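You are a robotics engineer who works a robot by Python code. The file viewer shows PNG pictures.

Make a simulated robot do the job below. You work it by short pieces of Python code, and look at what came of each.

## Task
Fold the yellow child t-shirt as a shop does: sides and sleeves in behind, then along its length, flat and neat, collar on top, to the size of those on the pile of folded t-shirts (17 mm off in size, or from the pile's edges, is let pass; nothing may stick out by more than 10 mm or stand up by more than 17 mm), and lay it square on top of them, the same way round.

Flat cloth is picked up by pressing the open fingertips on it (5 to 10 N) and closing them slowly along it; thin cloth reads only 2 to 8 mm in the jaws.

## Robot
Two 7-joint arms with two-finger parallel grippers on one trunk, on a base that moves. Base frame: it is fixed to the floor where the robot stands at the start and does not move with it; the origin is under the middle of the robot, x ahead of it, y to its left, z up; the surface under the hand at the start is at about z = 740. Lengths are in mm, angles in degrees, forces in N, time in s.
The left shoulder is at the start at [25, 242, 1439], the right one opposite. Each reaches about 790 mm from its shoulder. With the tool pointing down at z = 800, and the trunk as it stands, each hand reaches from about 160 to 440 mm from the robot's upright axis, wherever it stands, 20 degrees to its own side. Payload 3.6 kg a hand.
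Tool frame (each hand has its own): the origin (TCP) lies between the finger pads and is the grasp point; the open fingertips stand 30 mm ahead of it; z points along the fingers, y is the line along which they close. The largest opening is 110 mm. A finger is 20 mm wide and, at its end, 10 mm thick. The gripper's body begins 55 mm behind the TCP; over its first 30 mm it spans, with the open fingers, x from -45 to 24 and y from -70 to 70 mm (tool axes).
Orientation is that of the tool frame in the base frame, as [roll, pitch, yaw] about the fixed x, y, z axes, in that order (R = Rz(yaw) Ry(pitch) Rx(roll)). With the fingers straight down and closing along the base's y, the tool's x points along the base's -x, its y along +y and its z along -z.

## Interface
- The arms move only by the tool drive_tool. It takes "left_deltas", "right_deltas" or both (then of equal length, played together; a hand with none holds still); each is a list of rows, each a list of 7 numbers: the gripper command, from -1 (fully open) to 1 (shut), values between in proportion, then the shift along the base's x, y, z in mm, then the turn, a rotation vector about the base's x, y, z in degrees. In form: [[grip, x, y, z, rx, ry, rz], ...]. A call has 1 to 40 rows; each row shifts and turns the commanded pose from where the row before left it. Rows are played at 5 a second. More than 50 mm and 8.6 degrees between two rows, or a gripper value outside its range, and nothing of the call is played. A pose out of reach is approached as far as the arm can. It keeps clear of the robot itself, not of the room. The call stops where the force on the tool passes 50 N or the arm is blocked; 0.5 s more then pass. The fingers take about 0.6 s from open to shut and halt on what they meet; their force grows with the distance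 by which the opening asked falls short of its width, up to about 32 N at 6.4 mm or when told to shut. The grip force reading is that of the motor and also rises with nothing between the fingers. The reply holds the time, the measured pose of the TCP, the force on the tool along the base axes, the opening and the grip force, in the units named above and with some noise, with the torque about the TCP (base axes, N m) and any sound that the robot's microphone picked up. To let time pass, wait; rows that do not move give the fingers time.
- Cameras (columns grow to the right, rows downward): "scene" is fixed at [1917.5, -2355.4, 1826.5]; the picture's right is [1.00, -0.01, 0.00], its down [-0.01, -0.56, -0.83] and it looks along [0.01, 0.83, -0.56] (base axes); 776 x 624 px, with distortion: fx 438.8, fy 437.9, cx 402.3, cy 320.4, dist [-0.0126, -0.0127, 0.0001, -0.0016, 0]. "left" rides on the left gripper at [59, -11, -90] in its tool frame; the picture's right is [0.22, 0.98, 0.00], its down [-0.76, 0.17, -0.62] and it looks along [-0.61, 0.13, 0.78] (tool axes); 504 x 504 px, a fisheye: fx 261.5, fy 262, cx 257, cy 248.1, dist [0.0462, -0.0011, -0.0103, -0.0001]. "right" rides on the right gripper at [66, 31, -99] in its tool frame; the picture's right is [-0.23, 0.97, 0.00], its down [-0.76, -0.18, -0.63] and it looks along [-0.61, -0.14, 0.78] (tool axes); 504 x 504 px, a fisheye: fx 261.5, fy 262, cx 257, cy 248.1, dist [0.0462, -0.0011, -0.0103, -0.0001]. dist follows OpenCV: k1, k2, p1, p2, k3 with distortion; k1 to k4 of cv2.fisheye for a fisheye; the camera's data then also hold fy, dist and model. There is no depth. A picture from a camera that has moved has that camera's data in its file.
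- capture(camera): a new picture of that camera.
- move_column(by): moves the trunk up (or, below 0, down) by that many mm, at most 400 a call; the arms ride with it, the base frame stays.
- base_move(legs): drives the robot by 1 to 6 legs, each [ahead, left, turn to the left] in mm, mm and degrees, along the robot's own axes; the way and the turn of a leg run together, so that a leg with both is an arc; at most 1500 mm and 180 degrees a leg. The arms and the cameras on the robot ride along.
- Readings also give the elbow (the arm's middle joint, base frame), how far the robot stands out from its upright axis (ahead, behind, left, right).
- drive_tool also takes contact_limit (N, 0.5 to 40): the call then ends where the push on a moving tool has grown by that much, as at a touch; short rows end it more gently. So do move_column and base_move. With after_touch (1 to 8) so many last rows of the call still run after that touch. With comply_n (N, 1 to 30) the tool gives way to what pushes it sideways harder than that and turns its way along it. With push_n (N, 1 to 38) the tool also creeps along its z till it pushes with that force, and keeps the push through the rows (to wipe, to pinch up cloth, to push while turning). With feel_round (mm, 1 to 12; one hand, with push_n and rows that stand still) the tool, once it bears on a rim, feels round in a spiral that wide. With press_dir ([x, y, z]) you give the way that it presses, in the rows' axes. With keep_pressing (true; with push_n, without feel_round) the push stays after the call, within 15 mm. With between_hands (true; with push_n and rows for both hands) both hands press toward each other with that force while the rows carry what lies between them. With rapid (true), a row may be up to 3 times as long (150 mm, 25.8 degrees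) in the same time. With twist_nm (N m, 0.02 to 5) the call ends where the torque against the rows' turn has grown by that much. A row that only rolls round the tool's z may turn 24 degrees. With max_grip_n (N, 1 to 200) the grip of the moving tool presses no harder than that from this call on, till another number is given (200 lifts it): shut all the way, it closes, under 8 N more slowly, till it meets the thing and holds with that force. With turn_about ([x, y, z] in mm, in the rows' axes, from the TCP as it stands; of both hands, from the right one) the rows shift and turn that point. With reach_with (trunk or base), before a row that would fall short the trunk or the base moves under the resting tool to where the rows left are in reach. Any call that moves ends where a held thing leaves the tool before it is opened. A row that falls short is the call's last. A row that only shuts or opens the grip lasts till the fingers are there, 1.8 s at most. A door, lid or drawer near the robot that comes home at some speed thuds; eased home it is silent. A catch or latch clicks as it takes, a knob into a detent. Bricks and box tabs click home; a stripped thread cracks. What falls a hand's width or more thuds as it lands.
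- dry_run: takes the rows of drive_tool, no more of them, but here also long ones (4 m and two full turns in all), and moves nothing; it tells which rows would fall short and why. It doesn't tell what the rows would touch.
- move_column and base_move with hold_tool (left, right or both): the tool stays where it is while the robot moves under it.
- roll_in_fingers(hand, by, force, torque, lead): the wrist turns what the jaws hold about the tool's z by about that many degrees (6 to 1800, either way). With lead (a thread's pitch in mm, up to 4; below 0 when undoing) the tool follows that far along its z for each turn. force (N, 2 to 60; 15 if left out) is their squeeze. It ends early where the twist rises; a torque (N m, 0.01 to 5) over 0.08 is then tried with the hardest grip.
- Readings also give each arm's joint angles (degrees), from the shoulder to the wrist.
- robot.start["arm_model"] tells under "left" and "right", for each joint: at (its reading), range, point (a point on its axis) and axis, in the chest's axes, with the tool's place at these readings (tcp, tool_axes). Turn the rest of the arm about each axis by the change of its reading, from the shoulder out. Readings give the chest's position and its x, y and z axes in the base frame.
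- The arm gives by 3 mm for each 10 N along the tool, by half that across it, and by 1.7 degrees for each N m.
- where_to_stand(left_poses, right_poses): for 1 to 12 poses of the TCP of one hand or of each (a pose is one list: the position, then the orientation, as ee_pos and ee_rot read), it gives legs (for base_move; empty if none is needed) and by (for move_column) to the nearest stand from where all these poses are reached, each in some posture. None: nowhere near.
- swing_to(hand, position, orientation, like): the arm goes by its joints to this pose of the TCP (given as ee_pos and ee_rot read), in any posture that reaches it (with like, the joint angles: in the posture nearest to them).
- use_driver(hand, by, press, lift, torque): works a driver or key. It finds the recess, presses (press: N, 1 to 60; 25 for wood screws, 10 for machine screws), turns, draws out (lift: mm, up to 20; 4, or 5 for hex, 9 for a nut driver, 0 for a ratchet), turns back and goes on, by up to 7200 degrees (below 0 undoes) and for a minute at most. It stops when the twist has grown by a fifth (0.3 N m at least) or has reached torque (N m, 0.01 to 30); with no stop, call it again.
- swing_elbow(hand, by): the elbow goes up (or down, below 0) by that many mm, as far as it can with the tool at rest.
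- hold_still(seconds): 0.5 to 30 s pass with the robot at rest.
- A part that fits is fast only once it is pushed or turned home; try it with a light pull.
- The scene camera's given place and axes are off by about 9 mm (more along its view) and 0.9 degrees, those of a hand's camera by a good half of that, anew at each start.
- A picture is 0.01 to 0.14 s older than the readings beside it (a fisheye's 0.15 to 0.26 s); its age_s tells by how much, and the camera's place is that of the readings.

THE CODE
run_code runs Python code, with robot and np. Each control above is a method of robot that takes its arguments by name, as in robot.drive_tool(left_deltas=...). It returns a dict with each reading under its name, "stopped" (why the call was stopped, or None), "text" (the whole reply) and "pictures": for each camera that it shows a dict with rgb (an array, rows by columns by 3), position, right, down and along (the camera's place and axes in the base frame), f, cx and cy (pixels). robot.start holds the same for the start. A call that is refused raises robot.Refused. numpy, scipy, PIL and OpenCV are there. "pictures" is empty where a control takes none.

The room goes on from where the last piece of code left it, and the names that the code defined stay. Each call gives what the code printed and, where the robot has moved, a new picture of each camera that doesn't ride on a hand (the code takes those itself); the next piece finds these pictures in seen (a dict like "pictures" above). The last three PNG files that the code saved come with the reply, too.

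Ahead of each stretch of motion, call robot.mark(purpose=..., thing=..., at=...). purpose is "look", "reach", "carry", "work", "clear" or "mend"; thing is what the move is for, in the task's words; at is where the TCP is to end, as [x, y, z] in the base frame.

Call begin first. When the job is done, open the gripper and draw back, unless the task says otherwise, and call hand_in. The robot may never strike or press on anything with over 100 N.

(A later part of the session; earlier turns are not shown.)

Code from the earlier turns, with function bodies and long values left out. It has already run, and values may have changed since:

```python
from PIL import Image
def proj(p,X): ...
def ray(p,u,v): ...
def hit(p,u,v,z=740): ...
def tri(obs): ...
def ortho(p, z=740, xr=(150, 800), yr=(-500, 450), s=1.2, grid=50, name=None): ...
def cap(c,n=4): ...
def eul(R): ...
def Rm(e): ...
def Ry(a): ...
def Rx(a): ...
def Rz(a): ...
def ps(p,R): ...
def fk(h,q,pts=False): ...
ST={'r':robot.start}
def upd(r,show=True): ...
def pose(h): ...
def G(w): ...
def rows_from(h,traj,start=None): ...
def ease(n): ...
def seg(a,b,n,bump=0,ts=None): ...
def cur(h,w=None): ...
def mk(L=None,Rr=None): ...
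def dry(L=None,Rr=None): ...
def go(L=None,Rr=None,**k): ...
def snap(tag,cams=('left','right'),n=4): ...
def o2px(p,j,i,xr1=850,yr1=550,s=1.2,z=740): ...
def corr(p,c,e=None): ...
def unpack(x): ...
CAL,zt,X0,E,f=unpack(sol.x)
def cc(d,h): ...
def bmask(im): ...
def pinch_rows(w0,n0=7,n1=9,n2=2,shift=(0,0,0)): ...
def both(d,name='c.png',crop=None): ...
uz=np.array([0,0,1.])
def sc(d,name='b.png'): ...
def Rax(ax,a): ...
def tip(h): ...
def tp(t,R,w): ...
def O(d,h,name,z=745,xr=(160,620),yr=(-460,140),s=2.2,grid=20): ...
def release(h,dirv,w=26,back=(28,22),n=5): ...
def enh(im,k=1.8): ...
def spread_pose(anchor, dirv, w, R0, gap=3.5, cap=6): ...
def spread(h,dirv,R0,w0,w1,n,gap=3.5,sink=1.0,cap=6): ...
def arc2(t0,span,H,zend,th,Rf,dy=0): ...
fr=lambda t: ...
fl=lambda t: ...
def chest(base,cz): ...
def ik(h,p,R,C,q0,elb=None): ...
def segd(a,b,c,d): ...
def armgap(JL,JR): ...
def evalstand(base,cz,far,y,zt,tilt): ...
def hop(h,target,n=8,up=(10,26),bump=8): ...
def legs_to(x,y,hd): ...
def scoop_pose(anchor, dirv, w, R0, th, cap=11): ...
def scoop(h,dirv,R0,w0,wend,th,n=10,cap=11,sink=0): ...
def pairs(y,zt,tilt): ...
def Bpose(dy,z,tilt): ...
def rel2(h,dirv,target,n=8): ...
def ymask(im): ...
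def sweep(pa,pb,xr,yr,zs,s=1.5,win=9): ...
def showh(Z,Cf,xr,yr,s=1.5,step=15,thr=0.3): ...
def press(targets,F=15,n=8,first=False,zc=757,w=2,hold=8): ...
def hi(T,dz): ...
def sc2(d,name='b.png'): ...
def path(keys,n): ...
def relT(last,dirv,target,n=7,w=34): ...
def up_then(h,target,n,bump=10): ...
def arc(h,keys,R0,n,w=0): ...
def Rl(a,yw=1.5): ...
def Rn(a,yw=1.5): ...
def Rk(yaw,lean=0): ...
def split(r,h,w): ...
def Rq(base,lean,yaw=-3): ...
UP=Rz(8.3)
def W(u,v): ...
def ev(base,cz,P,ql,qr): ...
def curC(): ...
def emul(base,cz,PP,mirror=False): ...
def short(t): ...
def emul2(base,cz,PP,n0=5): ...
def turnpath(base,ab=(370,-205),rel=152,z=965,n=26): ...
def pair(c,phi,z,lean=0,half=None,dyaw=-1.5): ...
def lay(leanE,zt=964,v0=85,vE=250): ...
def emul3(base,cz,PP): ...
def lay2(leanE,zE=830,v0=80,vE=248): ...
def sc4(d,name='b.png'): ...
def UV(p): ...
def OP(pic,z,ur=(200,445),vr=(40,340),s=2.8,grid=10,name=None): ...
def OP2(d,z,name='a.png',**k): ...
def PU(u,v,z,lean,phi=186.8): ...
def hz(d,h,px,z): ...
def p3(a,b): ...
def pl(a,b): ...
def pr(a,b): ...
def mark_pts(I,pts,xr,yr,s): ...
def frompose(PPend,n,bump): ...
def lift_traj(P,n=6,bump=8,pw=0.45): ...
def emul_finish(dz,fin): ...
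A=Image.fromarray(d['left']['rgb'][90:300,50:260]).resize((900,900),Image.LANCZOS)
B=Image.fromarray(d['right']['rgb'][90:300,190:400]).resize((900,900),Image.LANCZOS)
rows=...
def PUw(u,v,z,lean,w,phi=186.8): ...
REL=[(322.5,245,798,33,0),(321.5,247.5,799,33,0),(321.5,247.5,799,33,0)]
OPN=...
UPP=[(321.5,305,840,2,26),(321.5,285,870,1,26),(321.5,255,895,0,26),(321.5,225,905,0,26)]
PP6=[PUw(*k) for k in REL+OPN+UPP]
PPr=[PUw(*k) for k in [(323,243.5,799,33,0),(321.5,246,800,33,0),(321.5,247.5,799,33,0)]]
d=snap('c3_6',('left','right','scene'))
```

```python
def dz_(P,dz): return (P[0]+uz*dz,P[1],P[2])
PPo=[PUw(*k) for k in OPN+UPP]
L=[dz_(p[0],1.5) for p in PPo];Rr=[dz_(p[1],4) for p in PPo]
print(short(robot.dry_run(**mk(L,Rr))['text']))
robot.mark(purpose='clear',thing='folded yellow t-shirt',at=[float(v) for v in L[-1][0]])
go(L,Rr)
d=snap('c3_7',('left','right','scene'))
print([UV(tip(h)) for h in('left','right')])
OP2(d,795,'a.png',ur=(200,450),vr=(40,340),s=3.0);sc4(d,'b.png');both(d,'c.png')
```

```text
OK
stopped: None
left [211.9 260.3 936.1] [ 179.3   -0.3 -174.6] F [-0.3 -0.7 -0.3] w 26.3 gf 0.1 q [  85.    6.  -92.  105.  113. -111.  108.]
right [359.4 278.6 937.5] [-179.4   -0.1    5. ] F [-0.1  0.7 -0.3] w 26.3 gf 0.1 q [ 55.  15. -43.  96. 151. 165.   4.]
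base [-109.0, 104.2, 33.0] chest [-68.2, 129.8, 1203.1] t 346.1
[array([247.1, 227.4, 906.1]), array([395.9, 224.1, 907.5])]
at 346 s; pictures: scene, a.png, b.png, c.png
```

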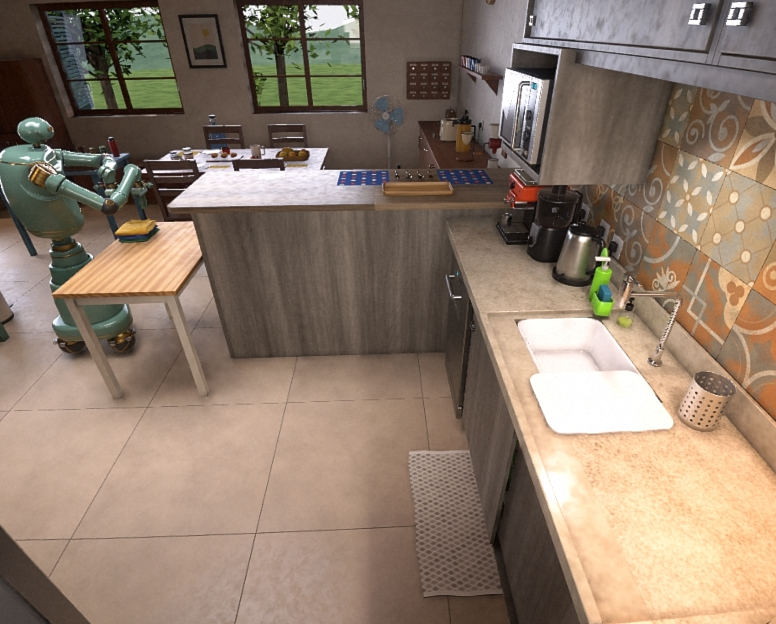

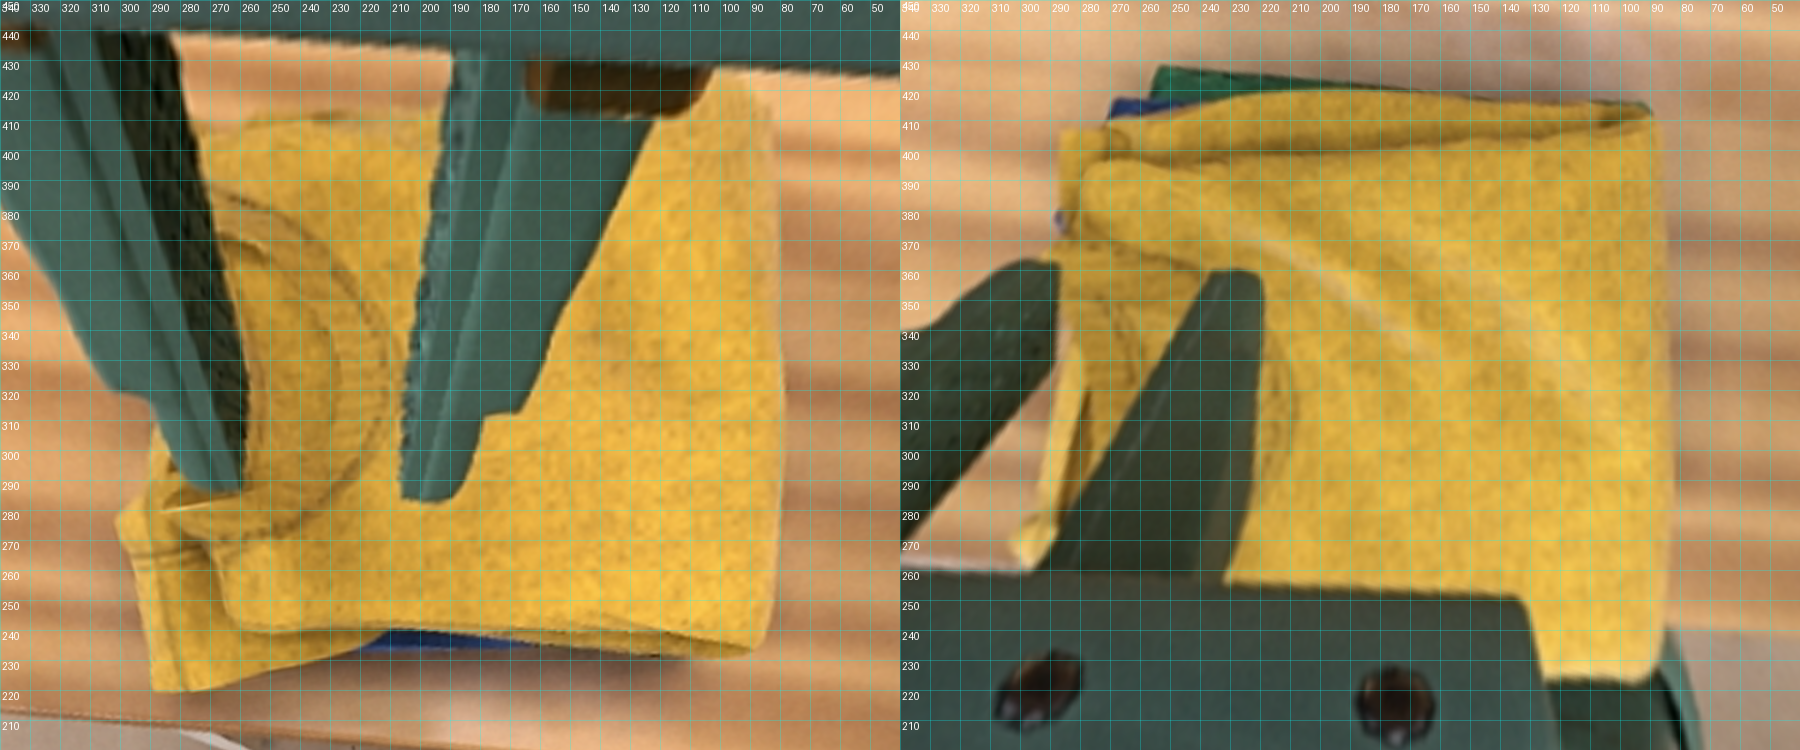

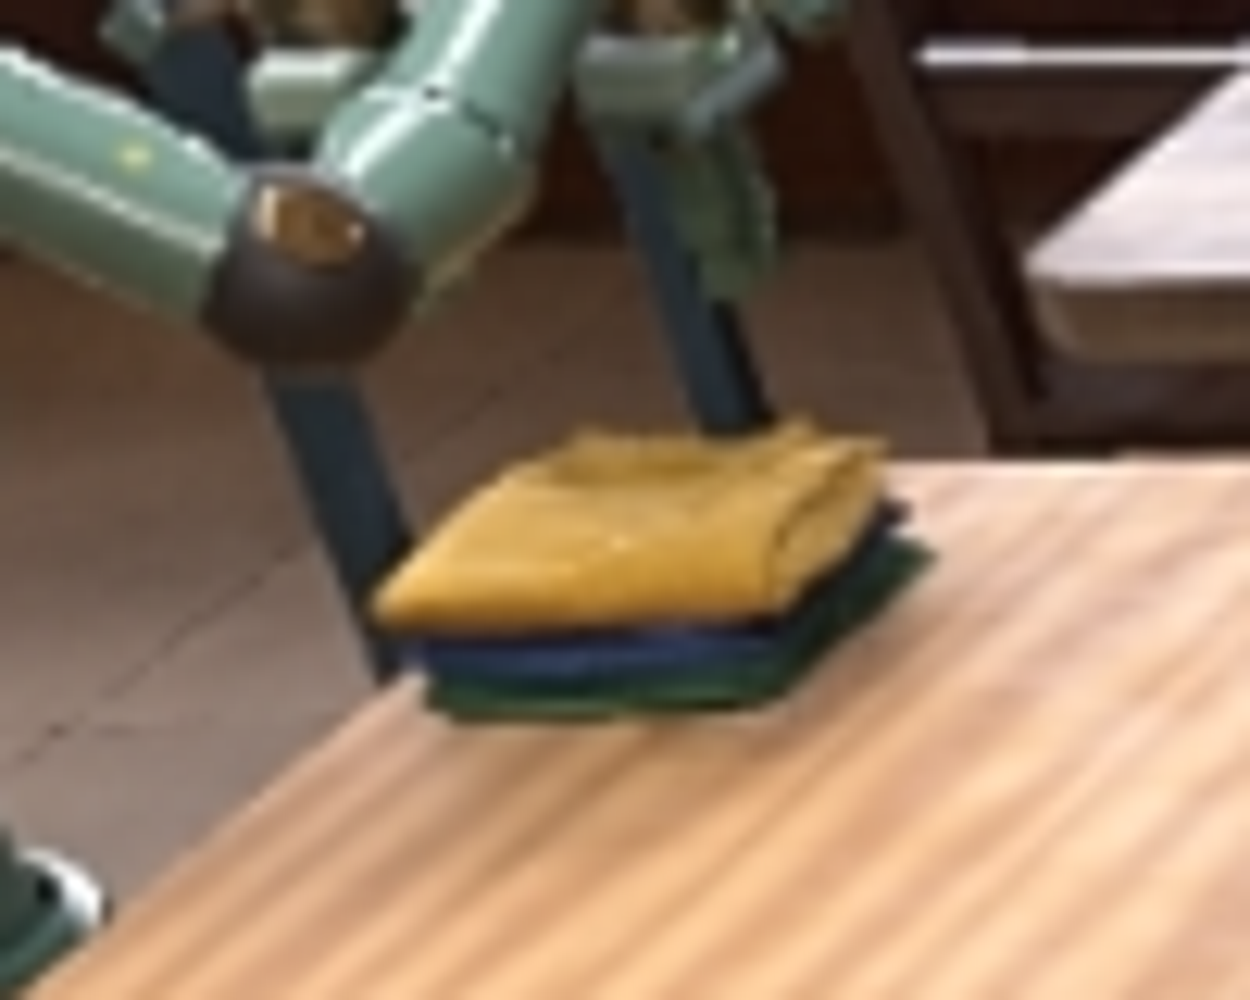

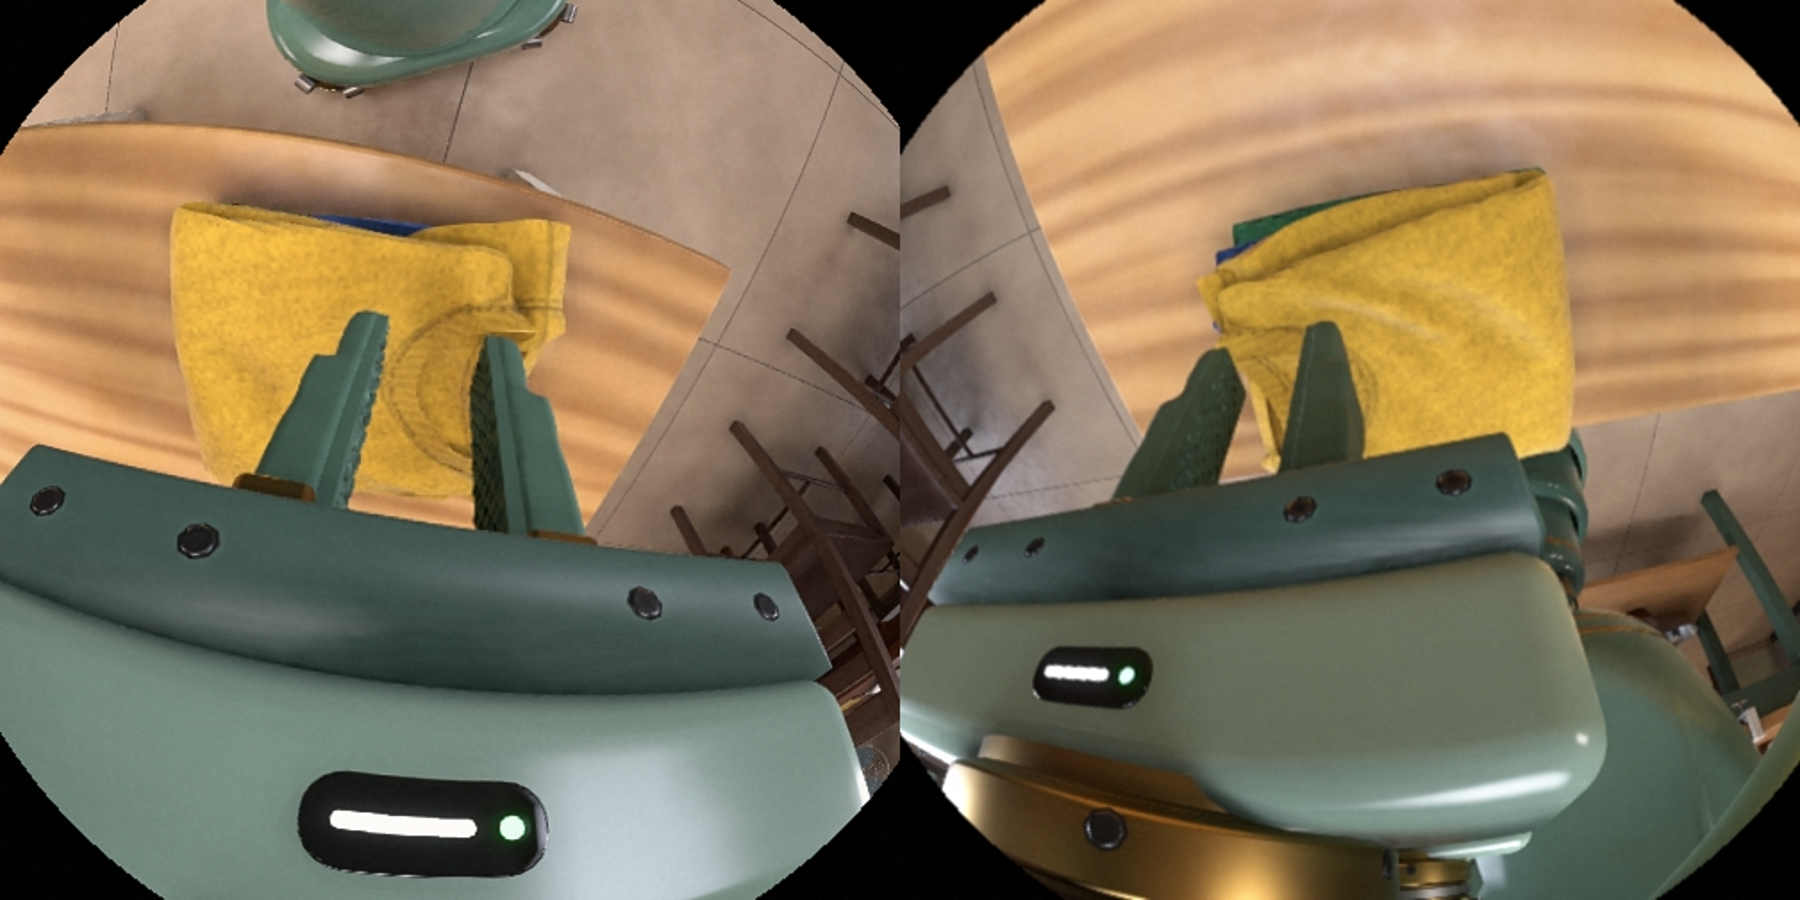

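```python
def PF(pic):
    q=dict(pic)
    for k in ('position','right','down','along'): q[k]=UP.T@np.array(pic[k],float)
    return q
d=snap('c3_7b',('left','right','scene'),n=12)
xr=(210,435);yr=(70,320)
Z,Cf=sweep(PF(cc(d,'left')),PF(cc(d,'right')),xr,yr,np.arange(775,840,1.0),s=1.5,win=9)
showh(Z,Cf,xr,yr,step=12,thr=0.3)
A=Image.fromarray(d['left']['rgb'][100:290,80:335]).resize((1530,1140),Image.LANCZOS);A.save('a.png')
B=Image.fromarray(d['right']['rgb'][80:280,150:390]).resize((1440,1200),Image.LANCZOS);B.save('b.png')
```

```text
308  296  284  272  260  248  236  224  212  200  188  176  164  152  140  128  116  104   92   80
 423    .    .    .    .    .    .    .    .    .    .    .    .    .    .    .    .    .    .    .    .
 411    .    .    .    .    .    .  788  784  810    .    .    .    .    .    .    .  791    .    .    .
 399    .    .    .    .  782  806  806  805  809  808    .    .    .    .    .    .  800    .    .    .
 387    .    .    .    .  782  807  806    .  825    .    .    .    .    .    .  778    .    .  792    .
 375    .    .    .    .  797  808  807    .    .  814    .    .    .    .    .  828  820  819  807    .
 363    .    .    .    .  797  795  807  796    .    .    .    .    .    .  838    .  820  820    .    .
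 351    .    .    .    .    .    .    .    .    .    .    .    .    .    .    .  820  820  819    .  777
 339    .    .    .    .    .    .    .    .    .    .    .    .    .  808    .  809  818  817    .    .
 327    .    .    .    .    .    .    .    .    .    .    .    .    .  808  806  806  808  802  803    .
 315    .    .    .    .    .    .    .    .    .    .    .    .    .    .  809  806  807  808  814    .
 303    .    .    .    .    .    .    .    .    .    .    .    .    .  811  810  808  807  812  813  775
 291    .    .    .    .    .    .    .    .    .    .  777  811  812  812  810  809  809  813  812    .
 279    .    .    .    .    .    .    .    .    .    .    .    .  784    .  810  810  811  813  811    .
 267    .    .    .    .    .    .    .    .    .  785    .  811    .    .    .  782  812  813    .    .
 255    .    .    .    .    .    .    .  783  783  782  782  783  783  784  785    .  813  813    .    .
 243    .    .    .    .    .    .    .    .    .    .    .    .  782  783  784  778    .  803    .    .
 231    .    .    .    .    .    .    .    .    .    .    .    .    .    .    .    .    .    .    .    .
 219    .    .    .    .    .    .    .    .    .    .    .    .    .    .    .    .    .    .    .    .
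at 346 s; pictures: a.png, b.png
```

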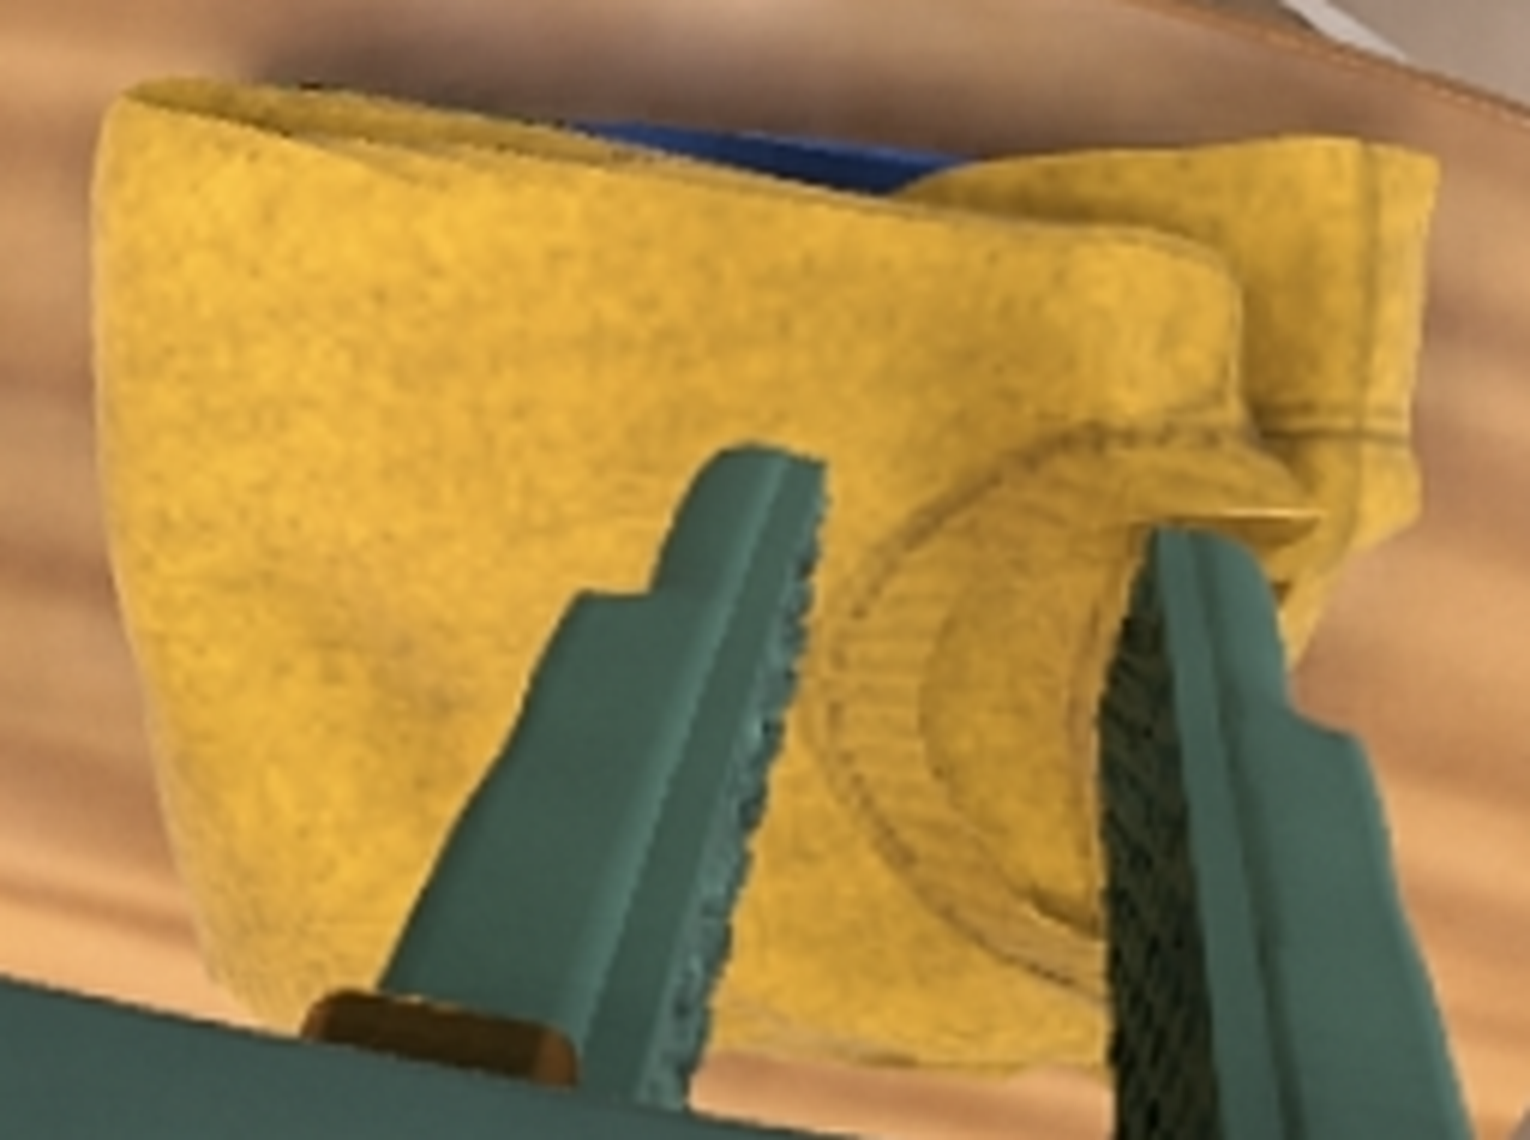

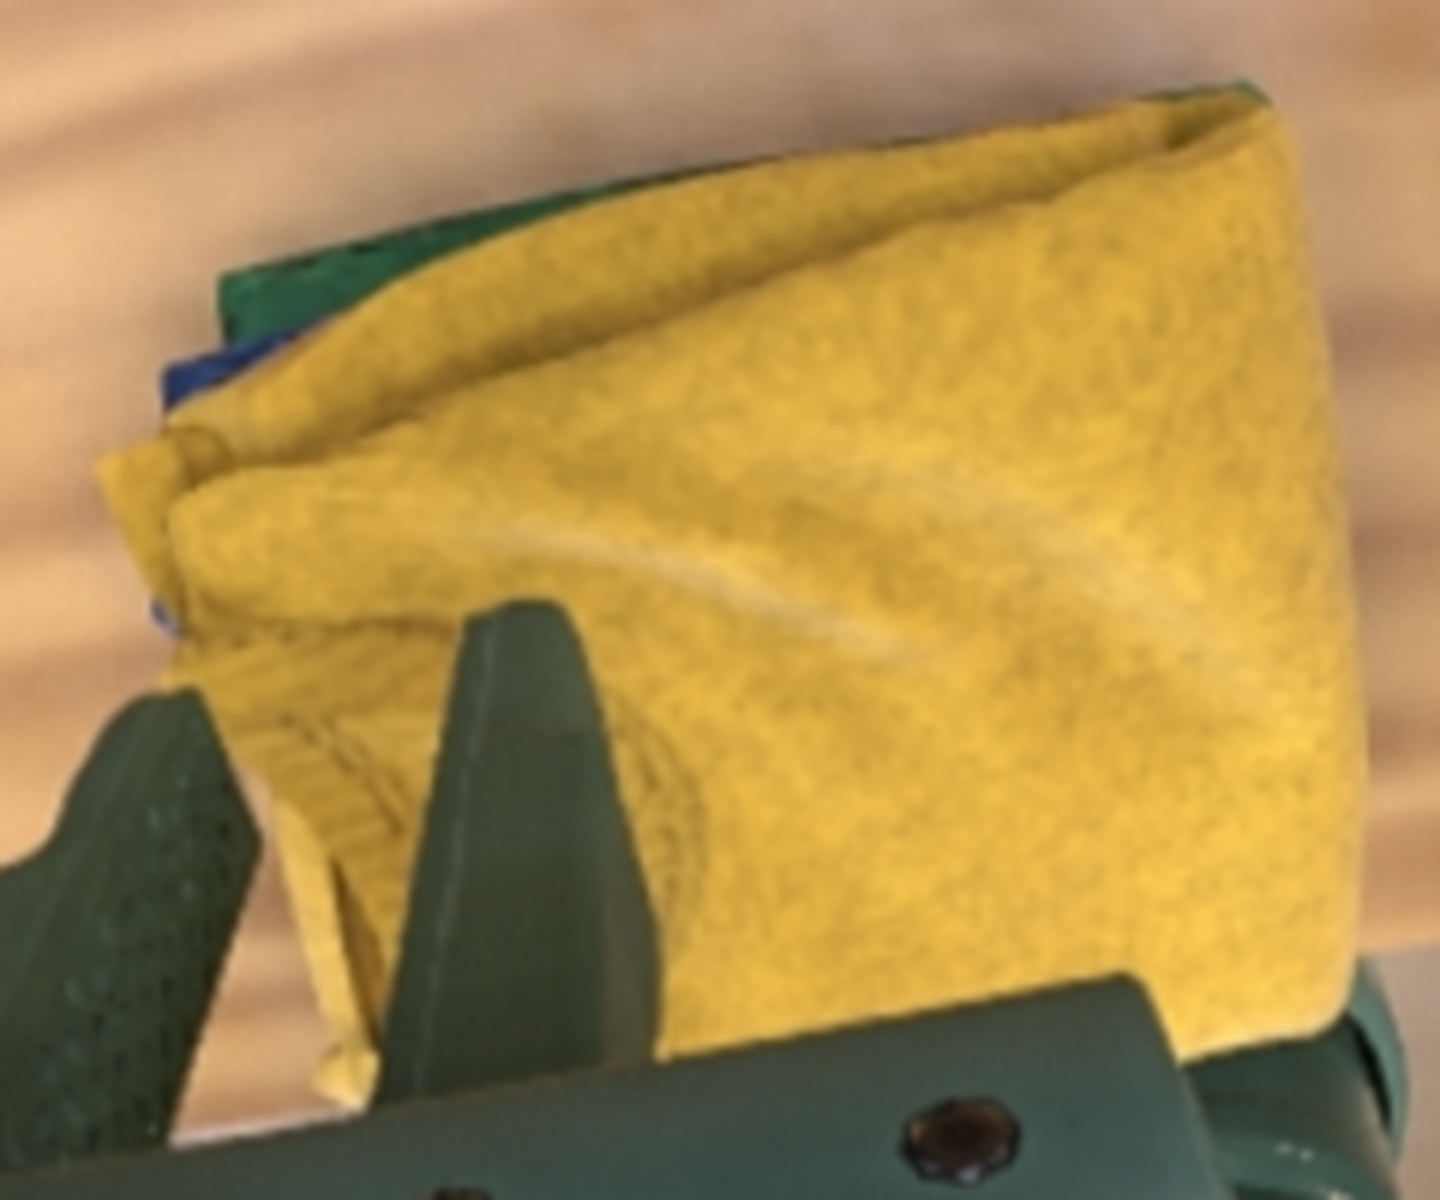

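```python
def FP(h,u,v,z,w,side=-1,yaw=0,lean=0):
    """pose with one fingertip (side -1: the -v finger, +1: the +v finger, 0: middle) centred at pile-frame (u,v,z)"""
    phi=188.3+yaw
    R=Rax(Rz(phi)@np.array([1,0,0.]),lean)@Rk(phi if h=='left' else phi+180)
    ev=R[:,1]*np.sign(R[:,1]@(Rz(8.3+yaw)@np.array([0,1.,0])))
    t=np.r_[W(u,v),z]-side*(w/2+5)*ev
    return tp(t,R,w)
def FT(h,side=-1):
    p,R=pose(h);w=ST['r'][h+'_width'];ev=R[:,1]*np.sign(R[:,1]@(UP@np.array([0,1.,0])))
    return UV(p+30*R[:,2]+side*(w/2+5)*ev)
P=FP('left',251,278,826,30)
L=seg(cur('left',26),P,6,bump=4)
print(short(robot.dry_run(**mk(L,None))['text']),P[0])
robot.mark(purpose='reach',thing='hem corner of the yellow t-shirt',at=[float(v) for v in P[0]])
go(L)
d=snap('c3_8',('left','right'),n=8)
print(FT('left'))
OP2(d,797,'a.png',ur=(200,330),vr=(190,340),s=6.0);both(d,'c.png')
```

```text
OK [205.4 331.1 856. ]
stopped: None
left [205.4 331.7 856.2] [-179.5    0.1 -171.9] F [-0.3 -0.9 -0.4] w 30.2 gf 0.0 q [  74.   17.  -92.  104.   98. -104.   95.]
right [359.7 278.3 937.2] [-179.6    0.1    4.9] F [ 0.1  1.  -0.1] w 26.3 gf 0.1 q [ 55.  15. -43.  96. 151. 165.   4.]
base [-108.9, 104.2, 33.0] chest [-68.1, 129.9, 1203.2] t 347.8
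[251.1 278.2 826.4]
at 348 s; pictures: scene, a.png, c.png
```

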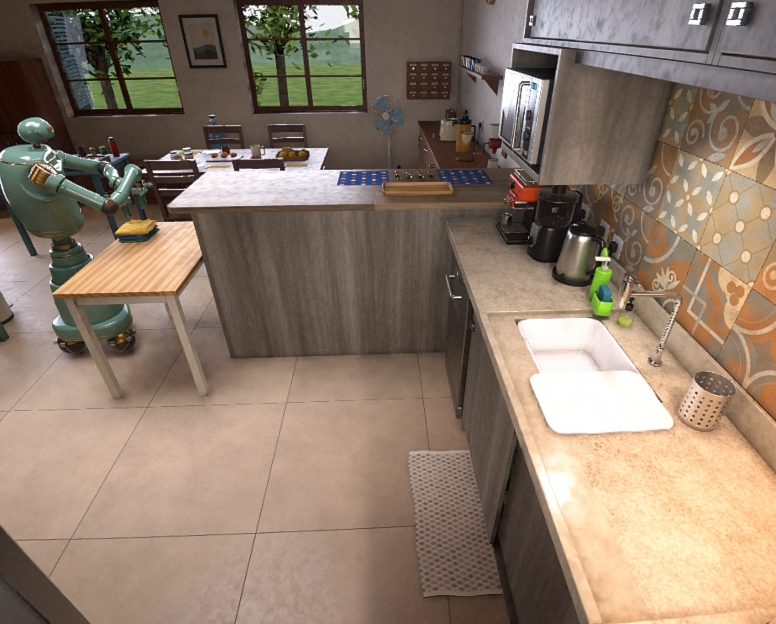

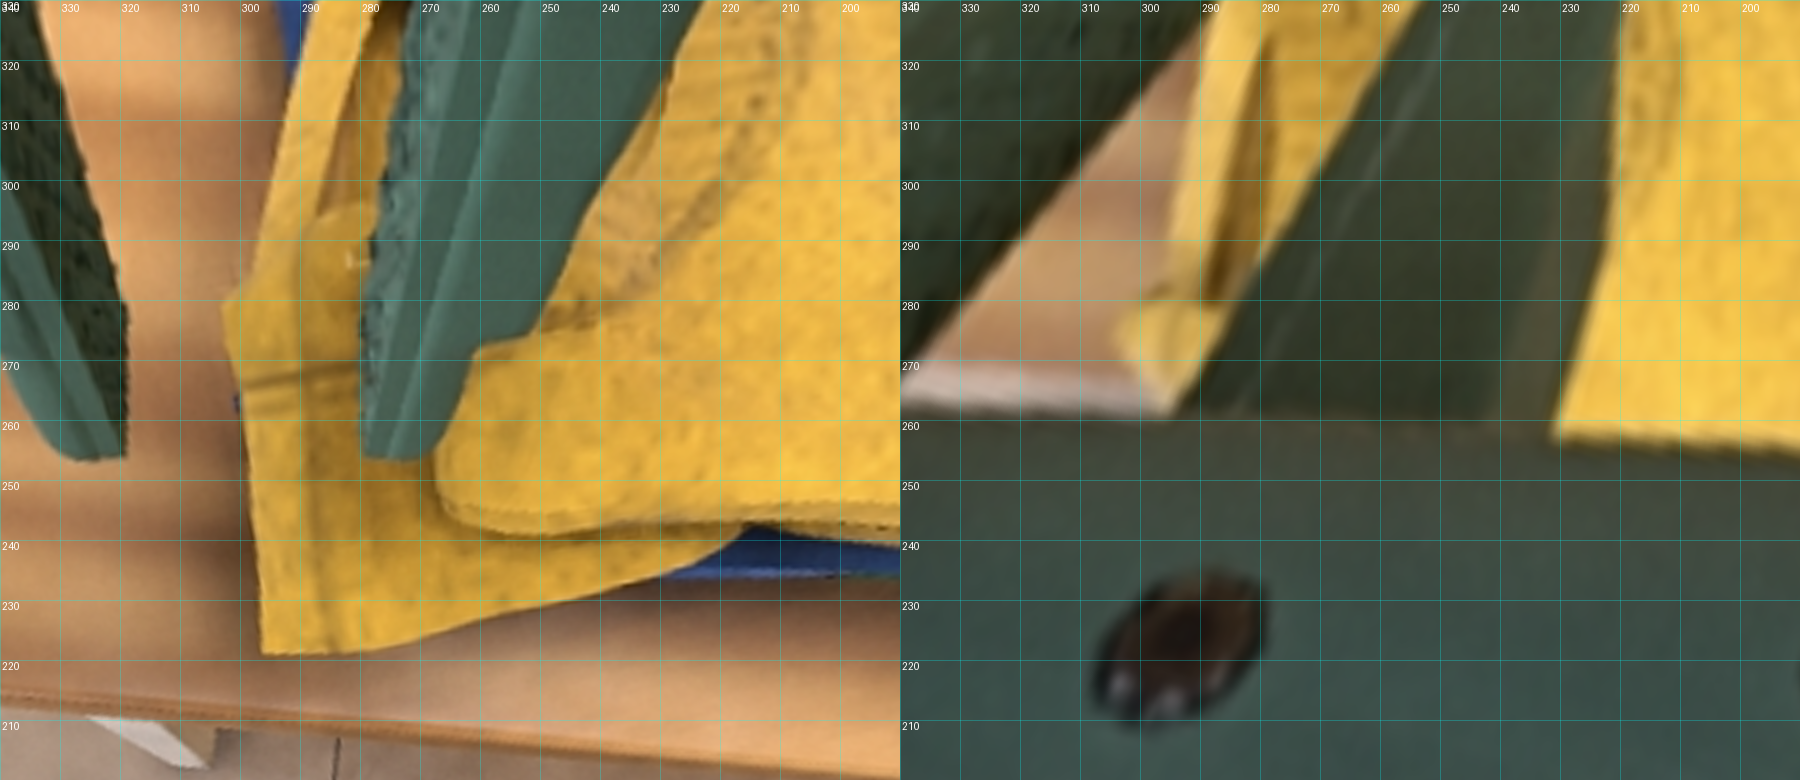

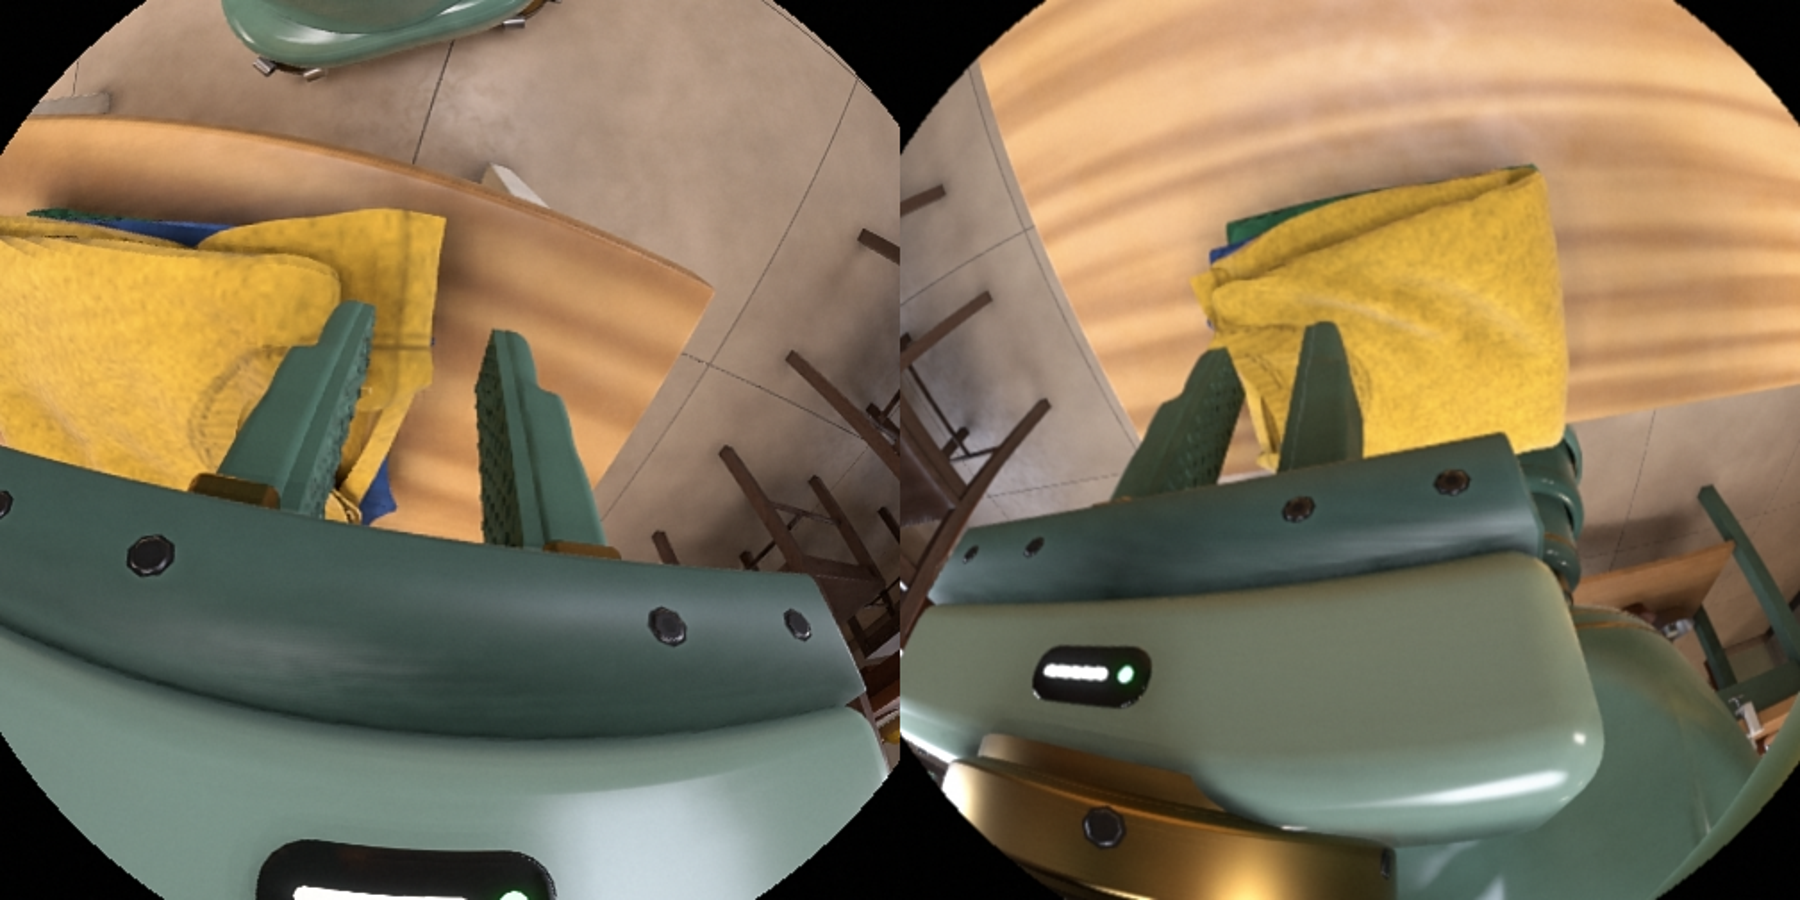

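```python
P=FP('left',246,279.5,793,30)
L=seg(cur('left',30),P,4)
robot.mark(purpose='work',thing='hem corner of the yellow t-shirt',at=[float(v) for v in FP('left',260,278,789,30)[0]])
go(L);print(FT('left'))
eu=UP@np.array([1,0,0.]);ev=UP@np.array([0,1,0.])
def drag(w,du,dv,n,hold=4):
    s=(eu*du+ev*dv)/n
    return [[G(w),0,0,0,0,0,0]]*hold+[[G(w),float(s[0]),float(s[1]),0,0,0,0]]*n
upd(robot.drive_tool(left_deltas=drag(30,13,-1.5,5),push_n=4))
d=snap('c3_9',('left','right'),n=8)
print(FT('left'))
OP2(d,792,'a.png',ur=(200,330),vr=(190,340),s=6.0);both(d,'c.png')
```

```text
stopped: None
left [200.3 331.7 822.8] [ 179.9    0.1 -171.5] F [-0.3 -0.6 -0.1] w 30.2 gf 0.0 q [  69.   17.  -93.  101.   93. -102.   93.]
right [359.7 278.3 937.2] [-179.6    0.1    4.9] F [ 0.4  1.3 -0.1] w 26.3 gf 0.0 q [ 55.  15. -43.  96. 151. 165.   4.]
base [-108.9, 104.2, 33.0] chest [-68.1, 129.9, 1203.1] t 349.0
[246.2 279.3 792.8]
stopped: None
left [212.1 331.9 816.6] [-179.9    0.1 -171.5] F [-2.5 -0.9  3.8] w 30.2 gf 0.1 q [  69.   16.  -92.   97.   92. -101.   91.]
right [359.3 278.2 937.3] [-179.6    0.1    4.9] F [ 0.5  0.8 -0.1] w 26.3 gf 0.1 q [ 55.  15. -43.  96. 151. 165.   4.]
base [-108.9, 104.2, 33.0] chest [-68.6, 129.8, 1203.1] t 351.1
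[257.9 277.7 786.6]
at 351 s; pictures: scene, a.png, c.png
```

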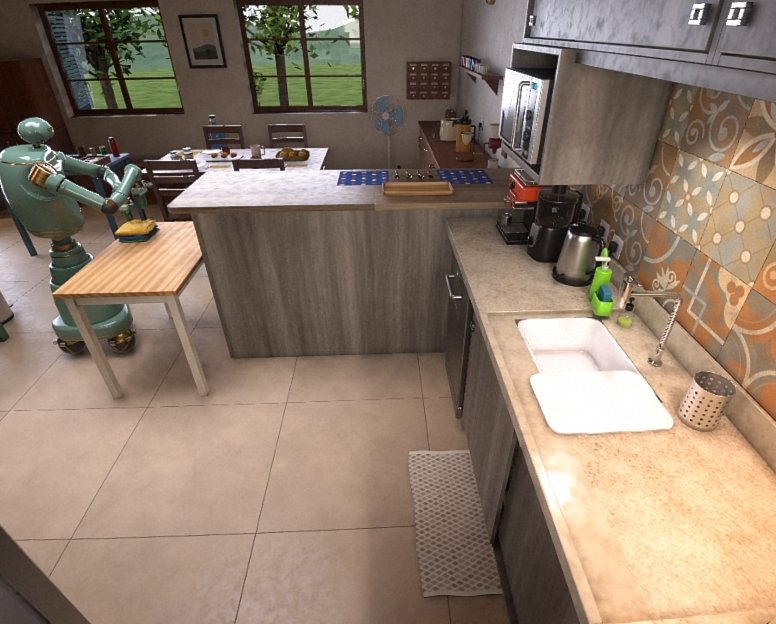

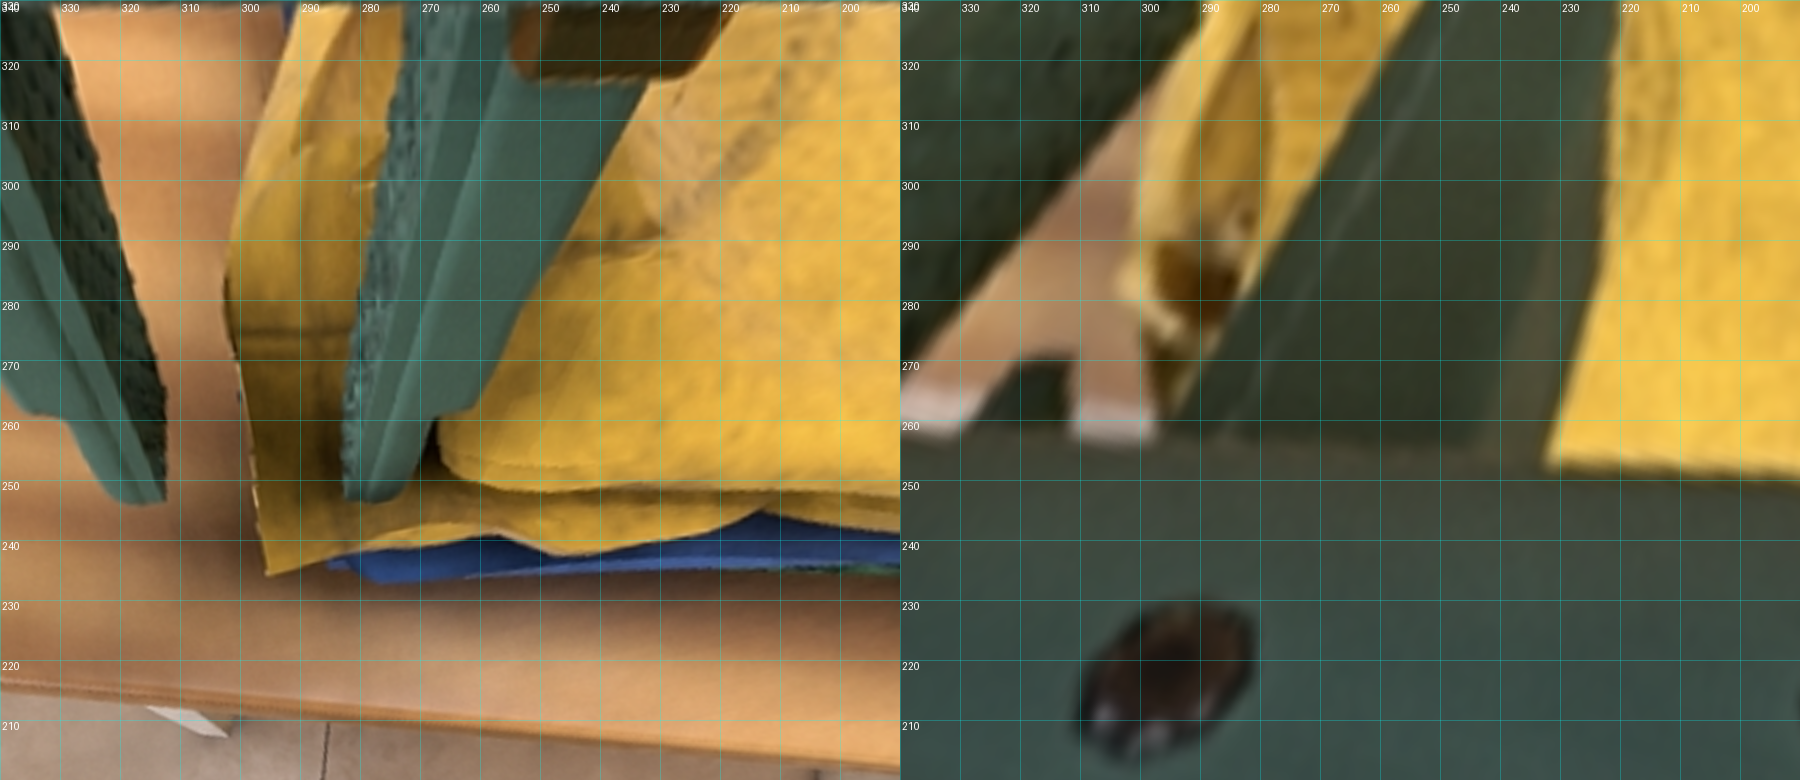

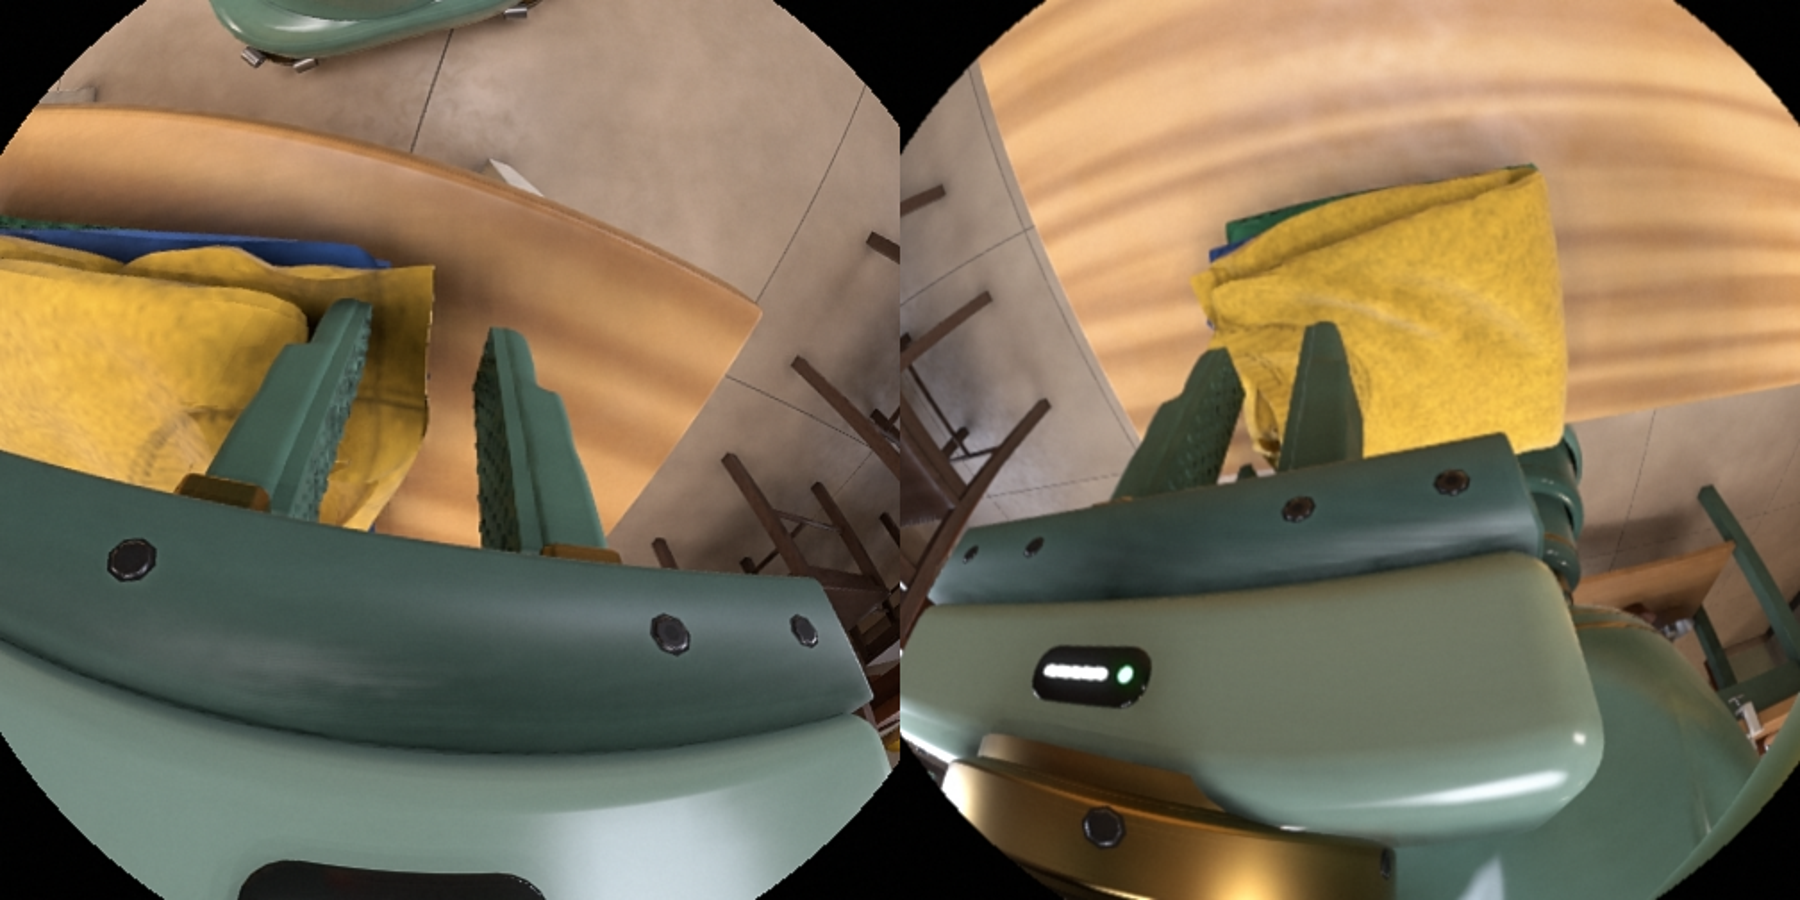

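```python
P=FP('right',408,281,828,30)
Rr=seg(cur('right',26),P,6,bump=4)
t=short(robot.dry_run(**mk(None,Rr))['text']);print(t,P[0])
if t=='OK':
    robot.mark(purpose='reach',thing='hem corner of the yellow t-shirt',at=[float(v) for v in P[0]])
    go(None,Rr)
    d=snap('c3_10',('left','right'),n=8)
    print(FT('left'),FT('right'))
    Image.fromarray(np.hstack([np.array(OP(cc(d,'right'),z,ur=(280,440),vr=(190,340),s=6.0)) for z in (792,806)])).save('a.png');both(d,'c.png')
```

```text
OK [360.3 356.7 858. ]
stopped: None
left [212.5 331.8 816.6] [-180.     0.2 -171.5] F [-2.1 -0.4  3.7] w 30.2 gf 0.1 q [  69.   16.  -92.   97.   92. -101.   91.]
right [361.1 357.4 857.9] [179.9   0.6   8.5] F [ 0.2  1.  -0.1] w 30.2 gf 0.0 q [ 50.  -6. -32.  68. 145. 138.   6.]
base [-108.9, 104.2, 33.0] chest [-68.5, 129.9, 1203.1] t 352.9
[258.3 277.5 786.6] [408.7 281.4 827.9]
at 353 s; pictures: scene, a.png, c.png
```

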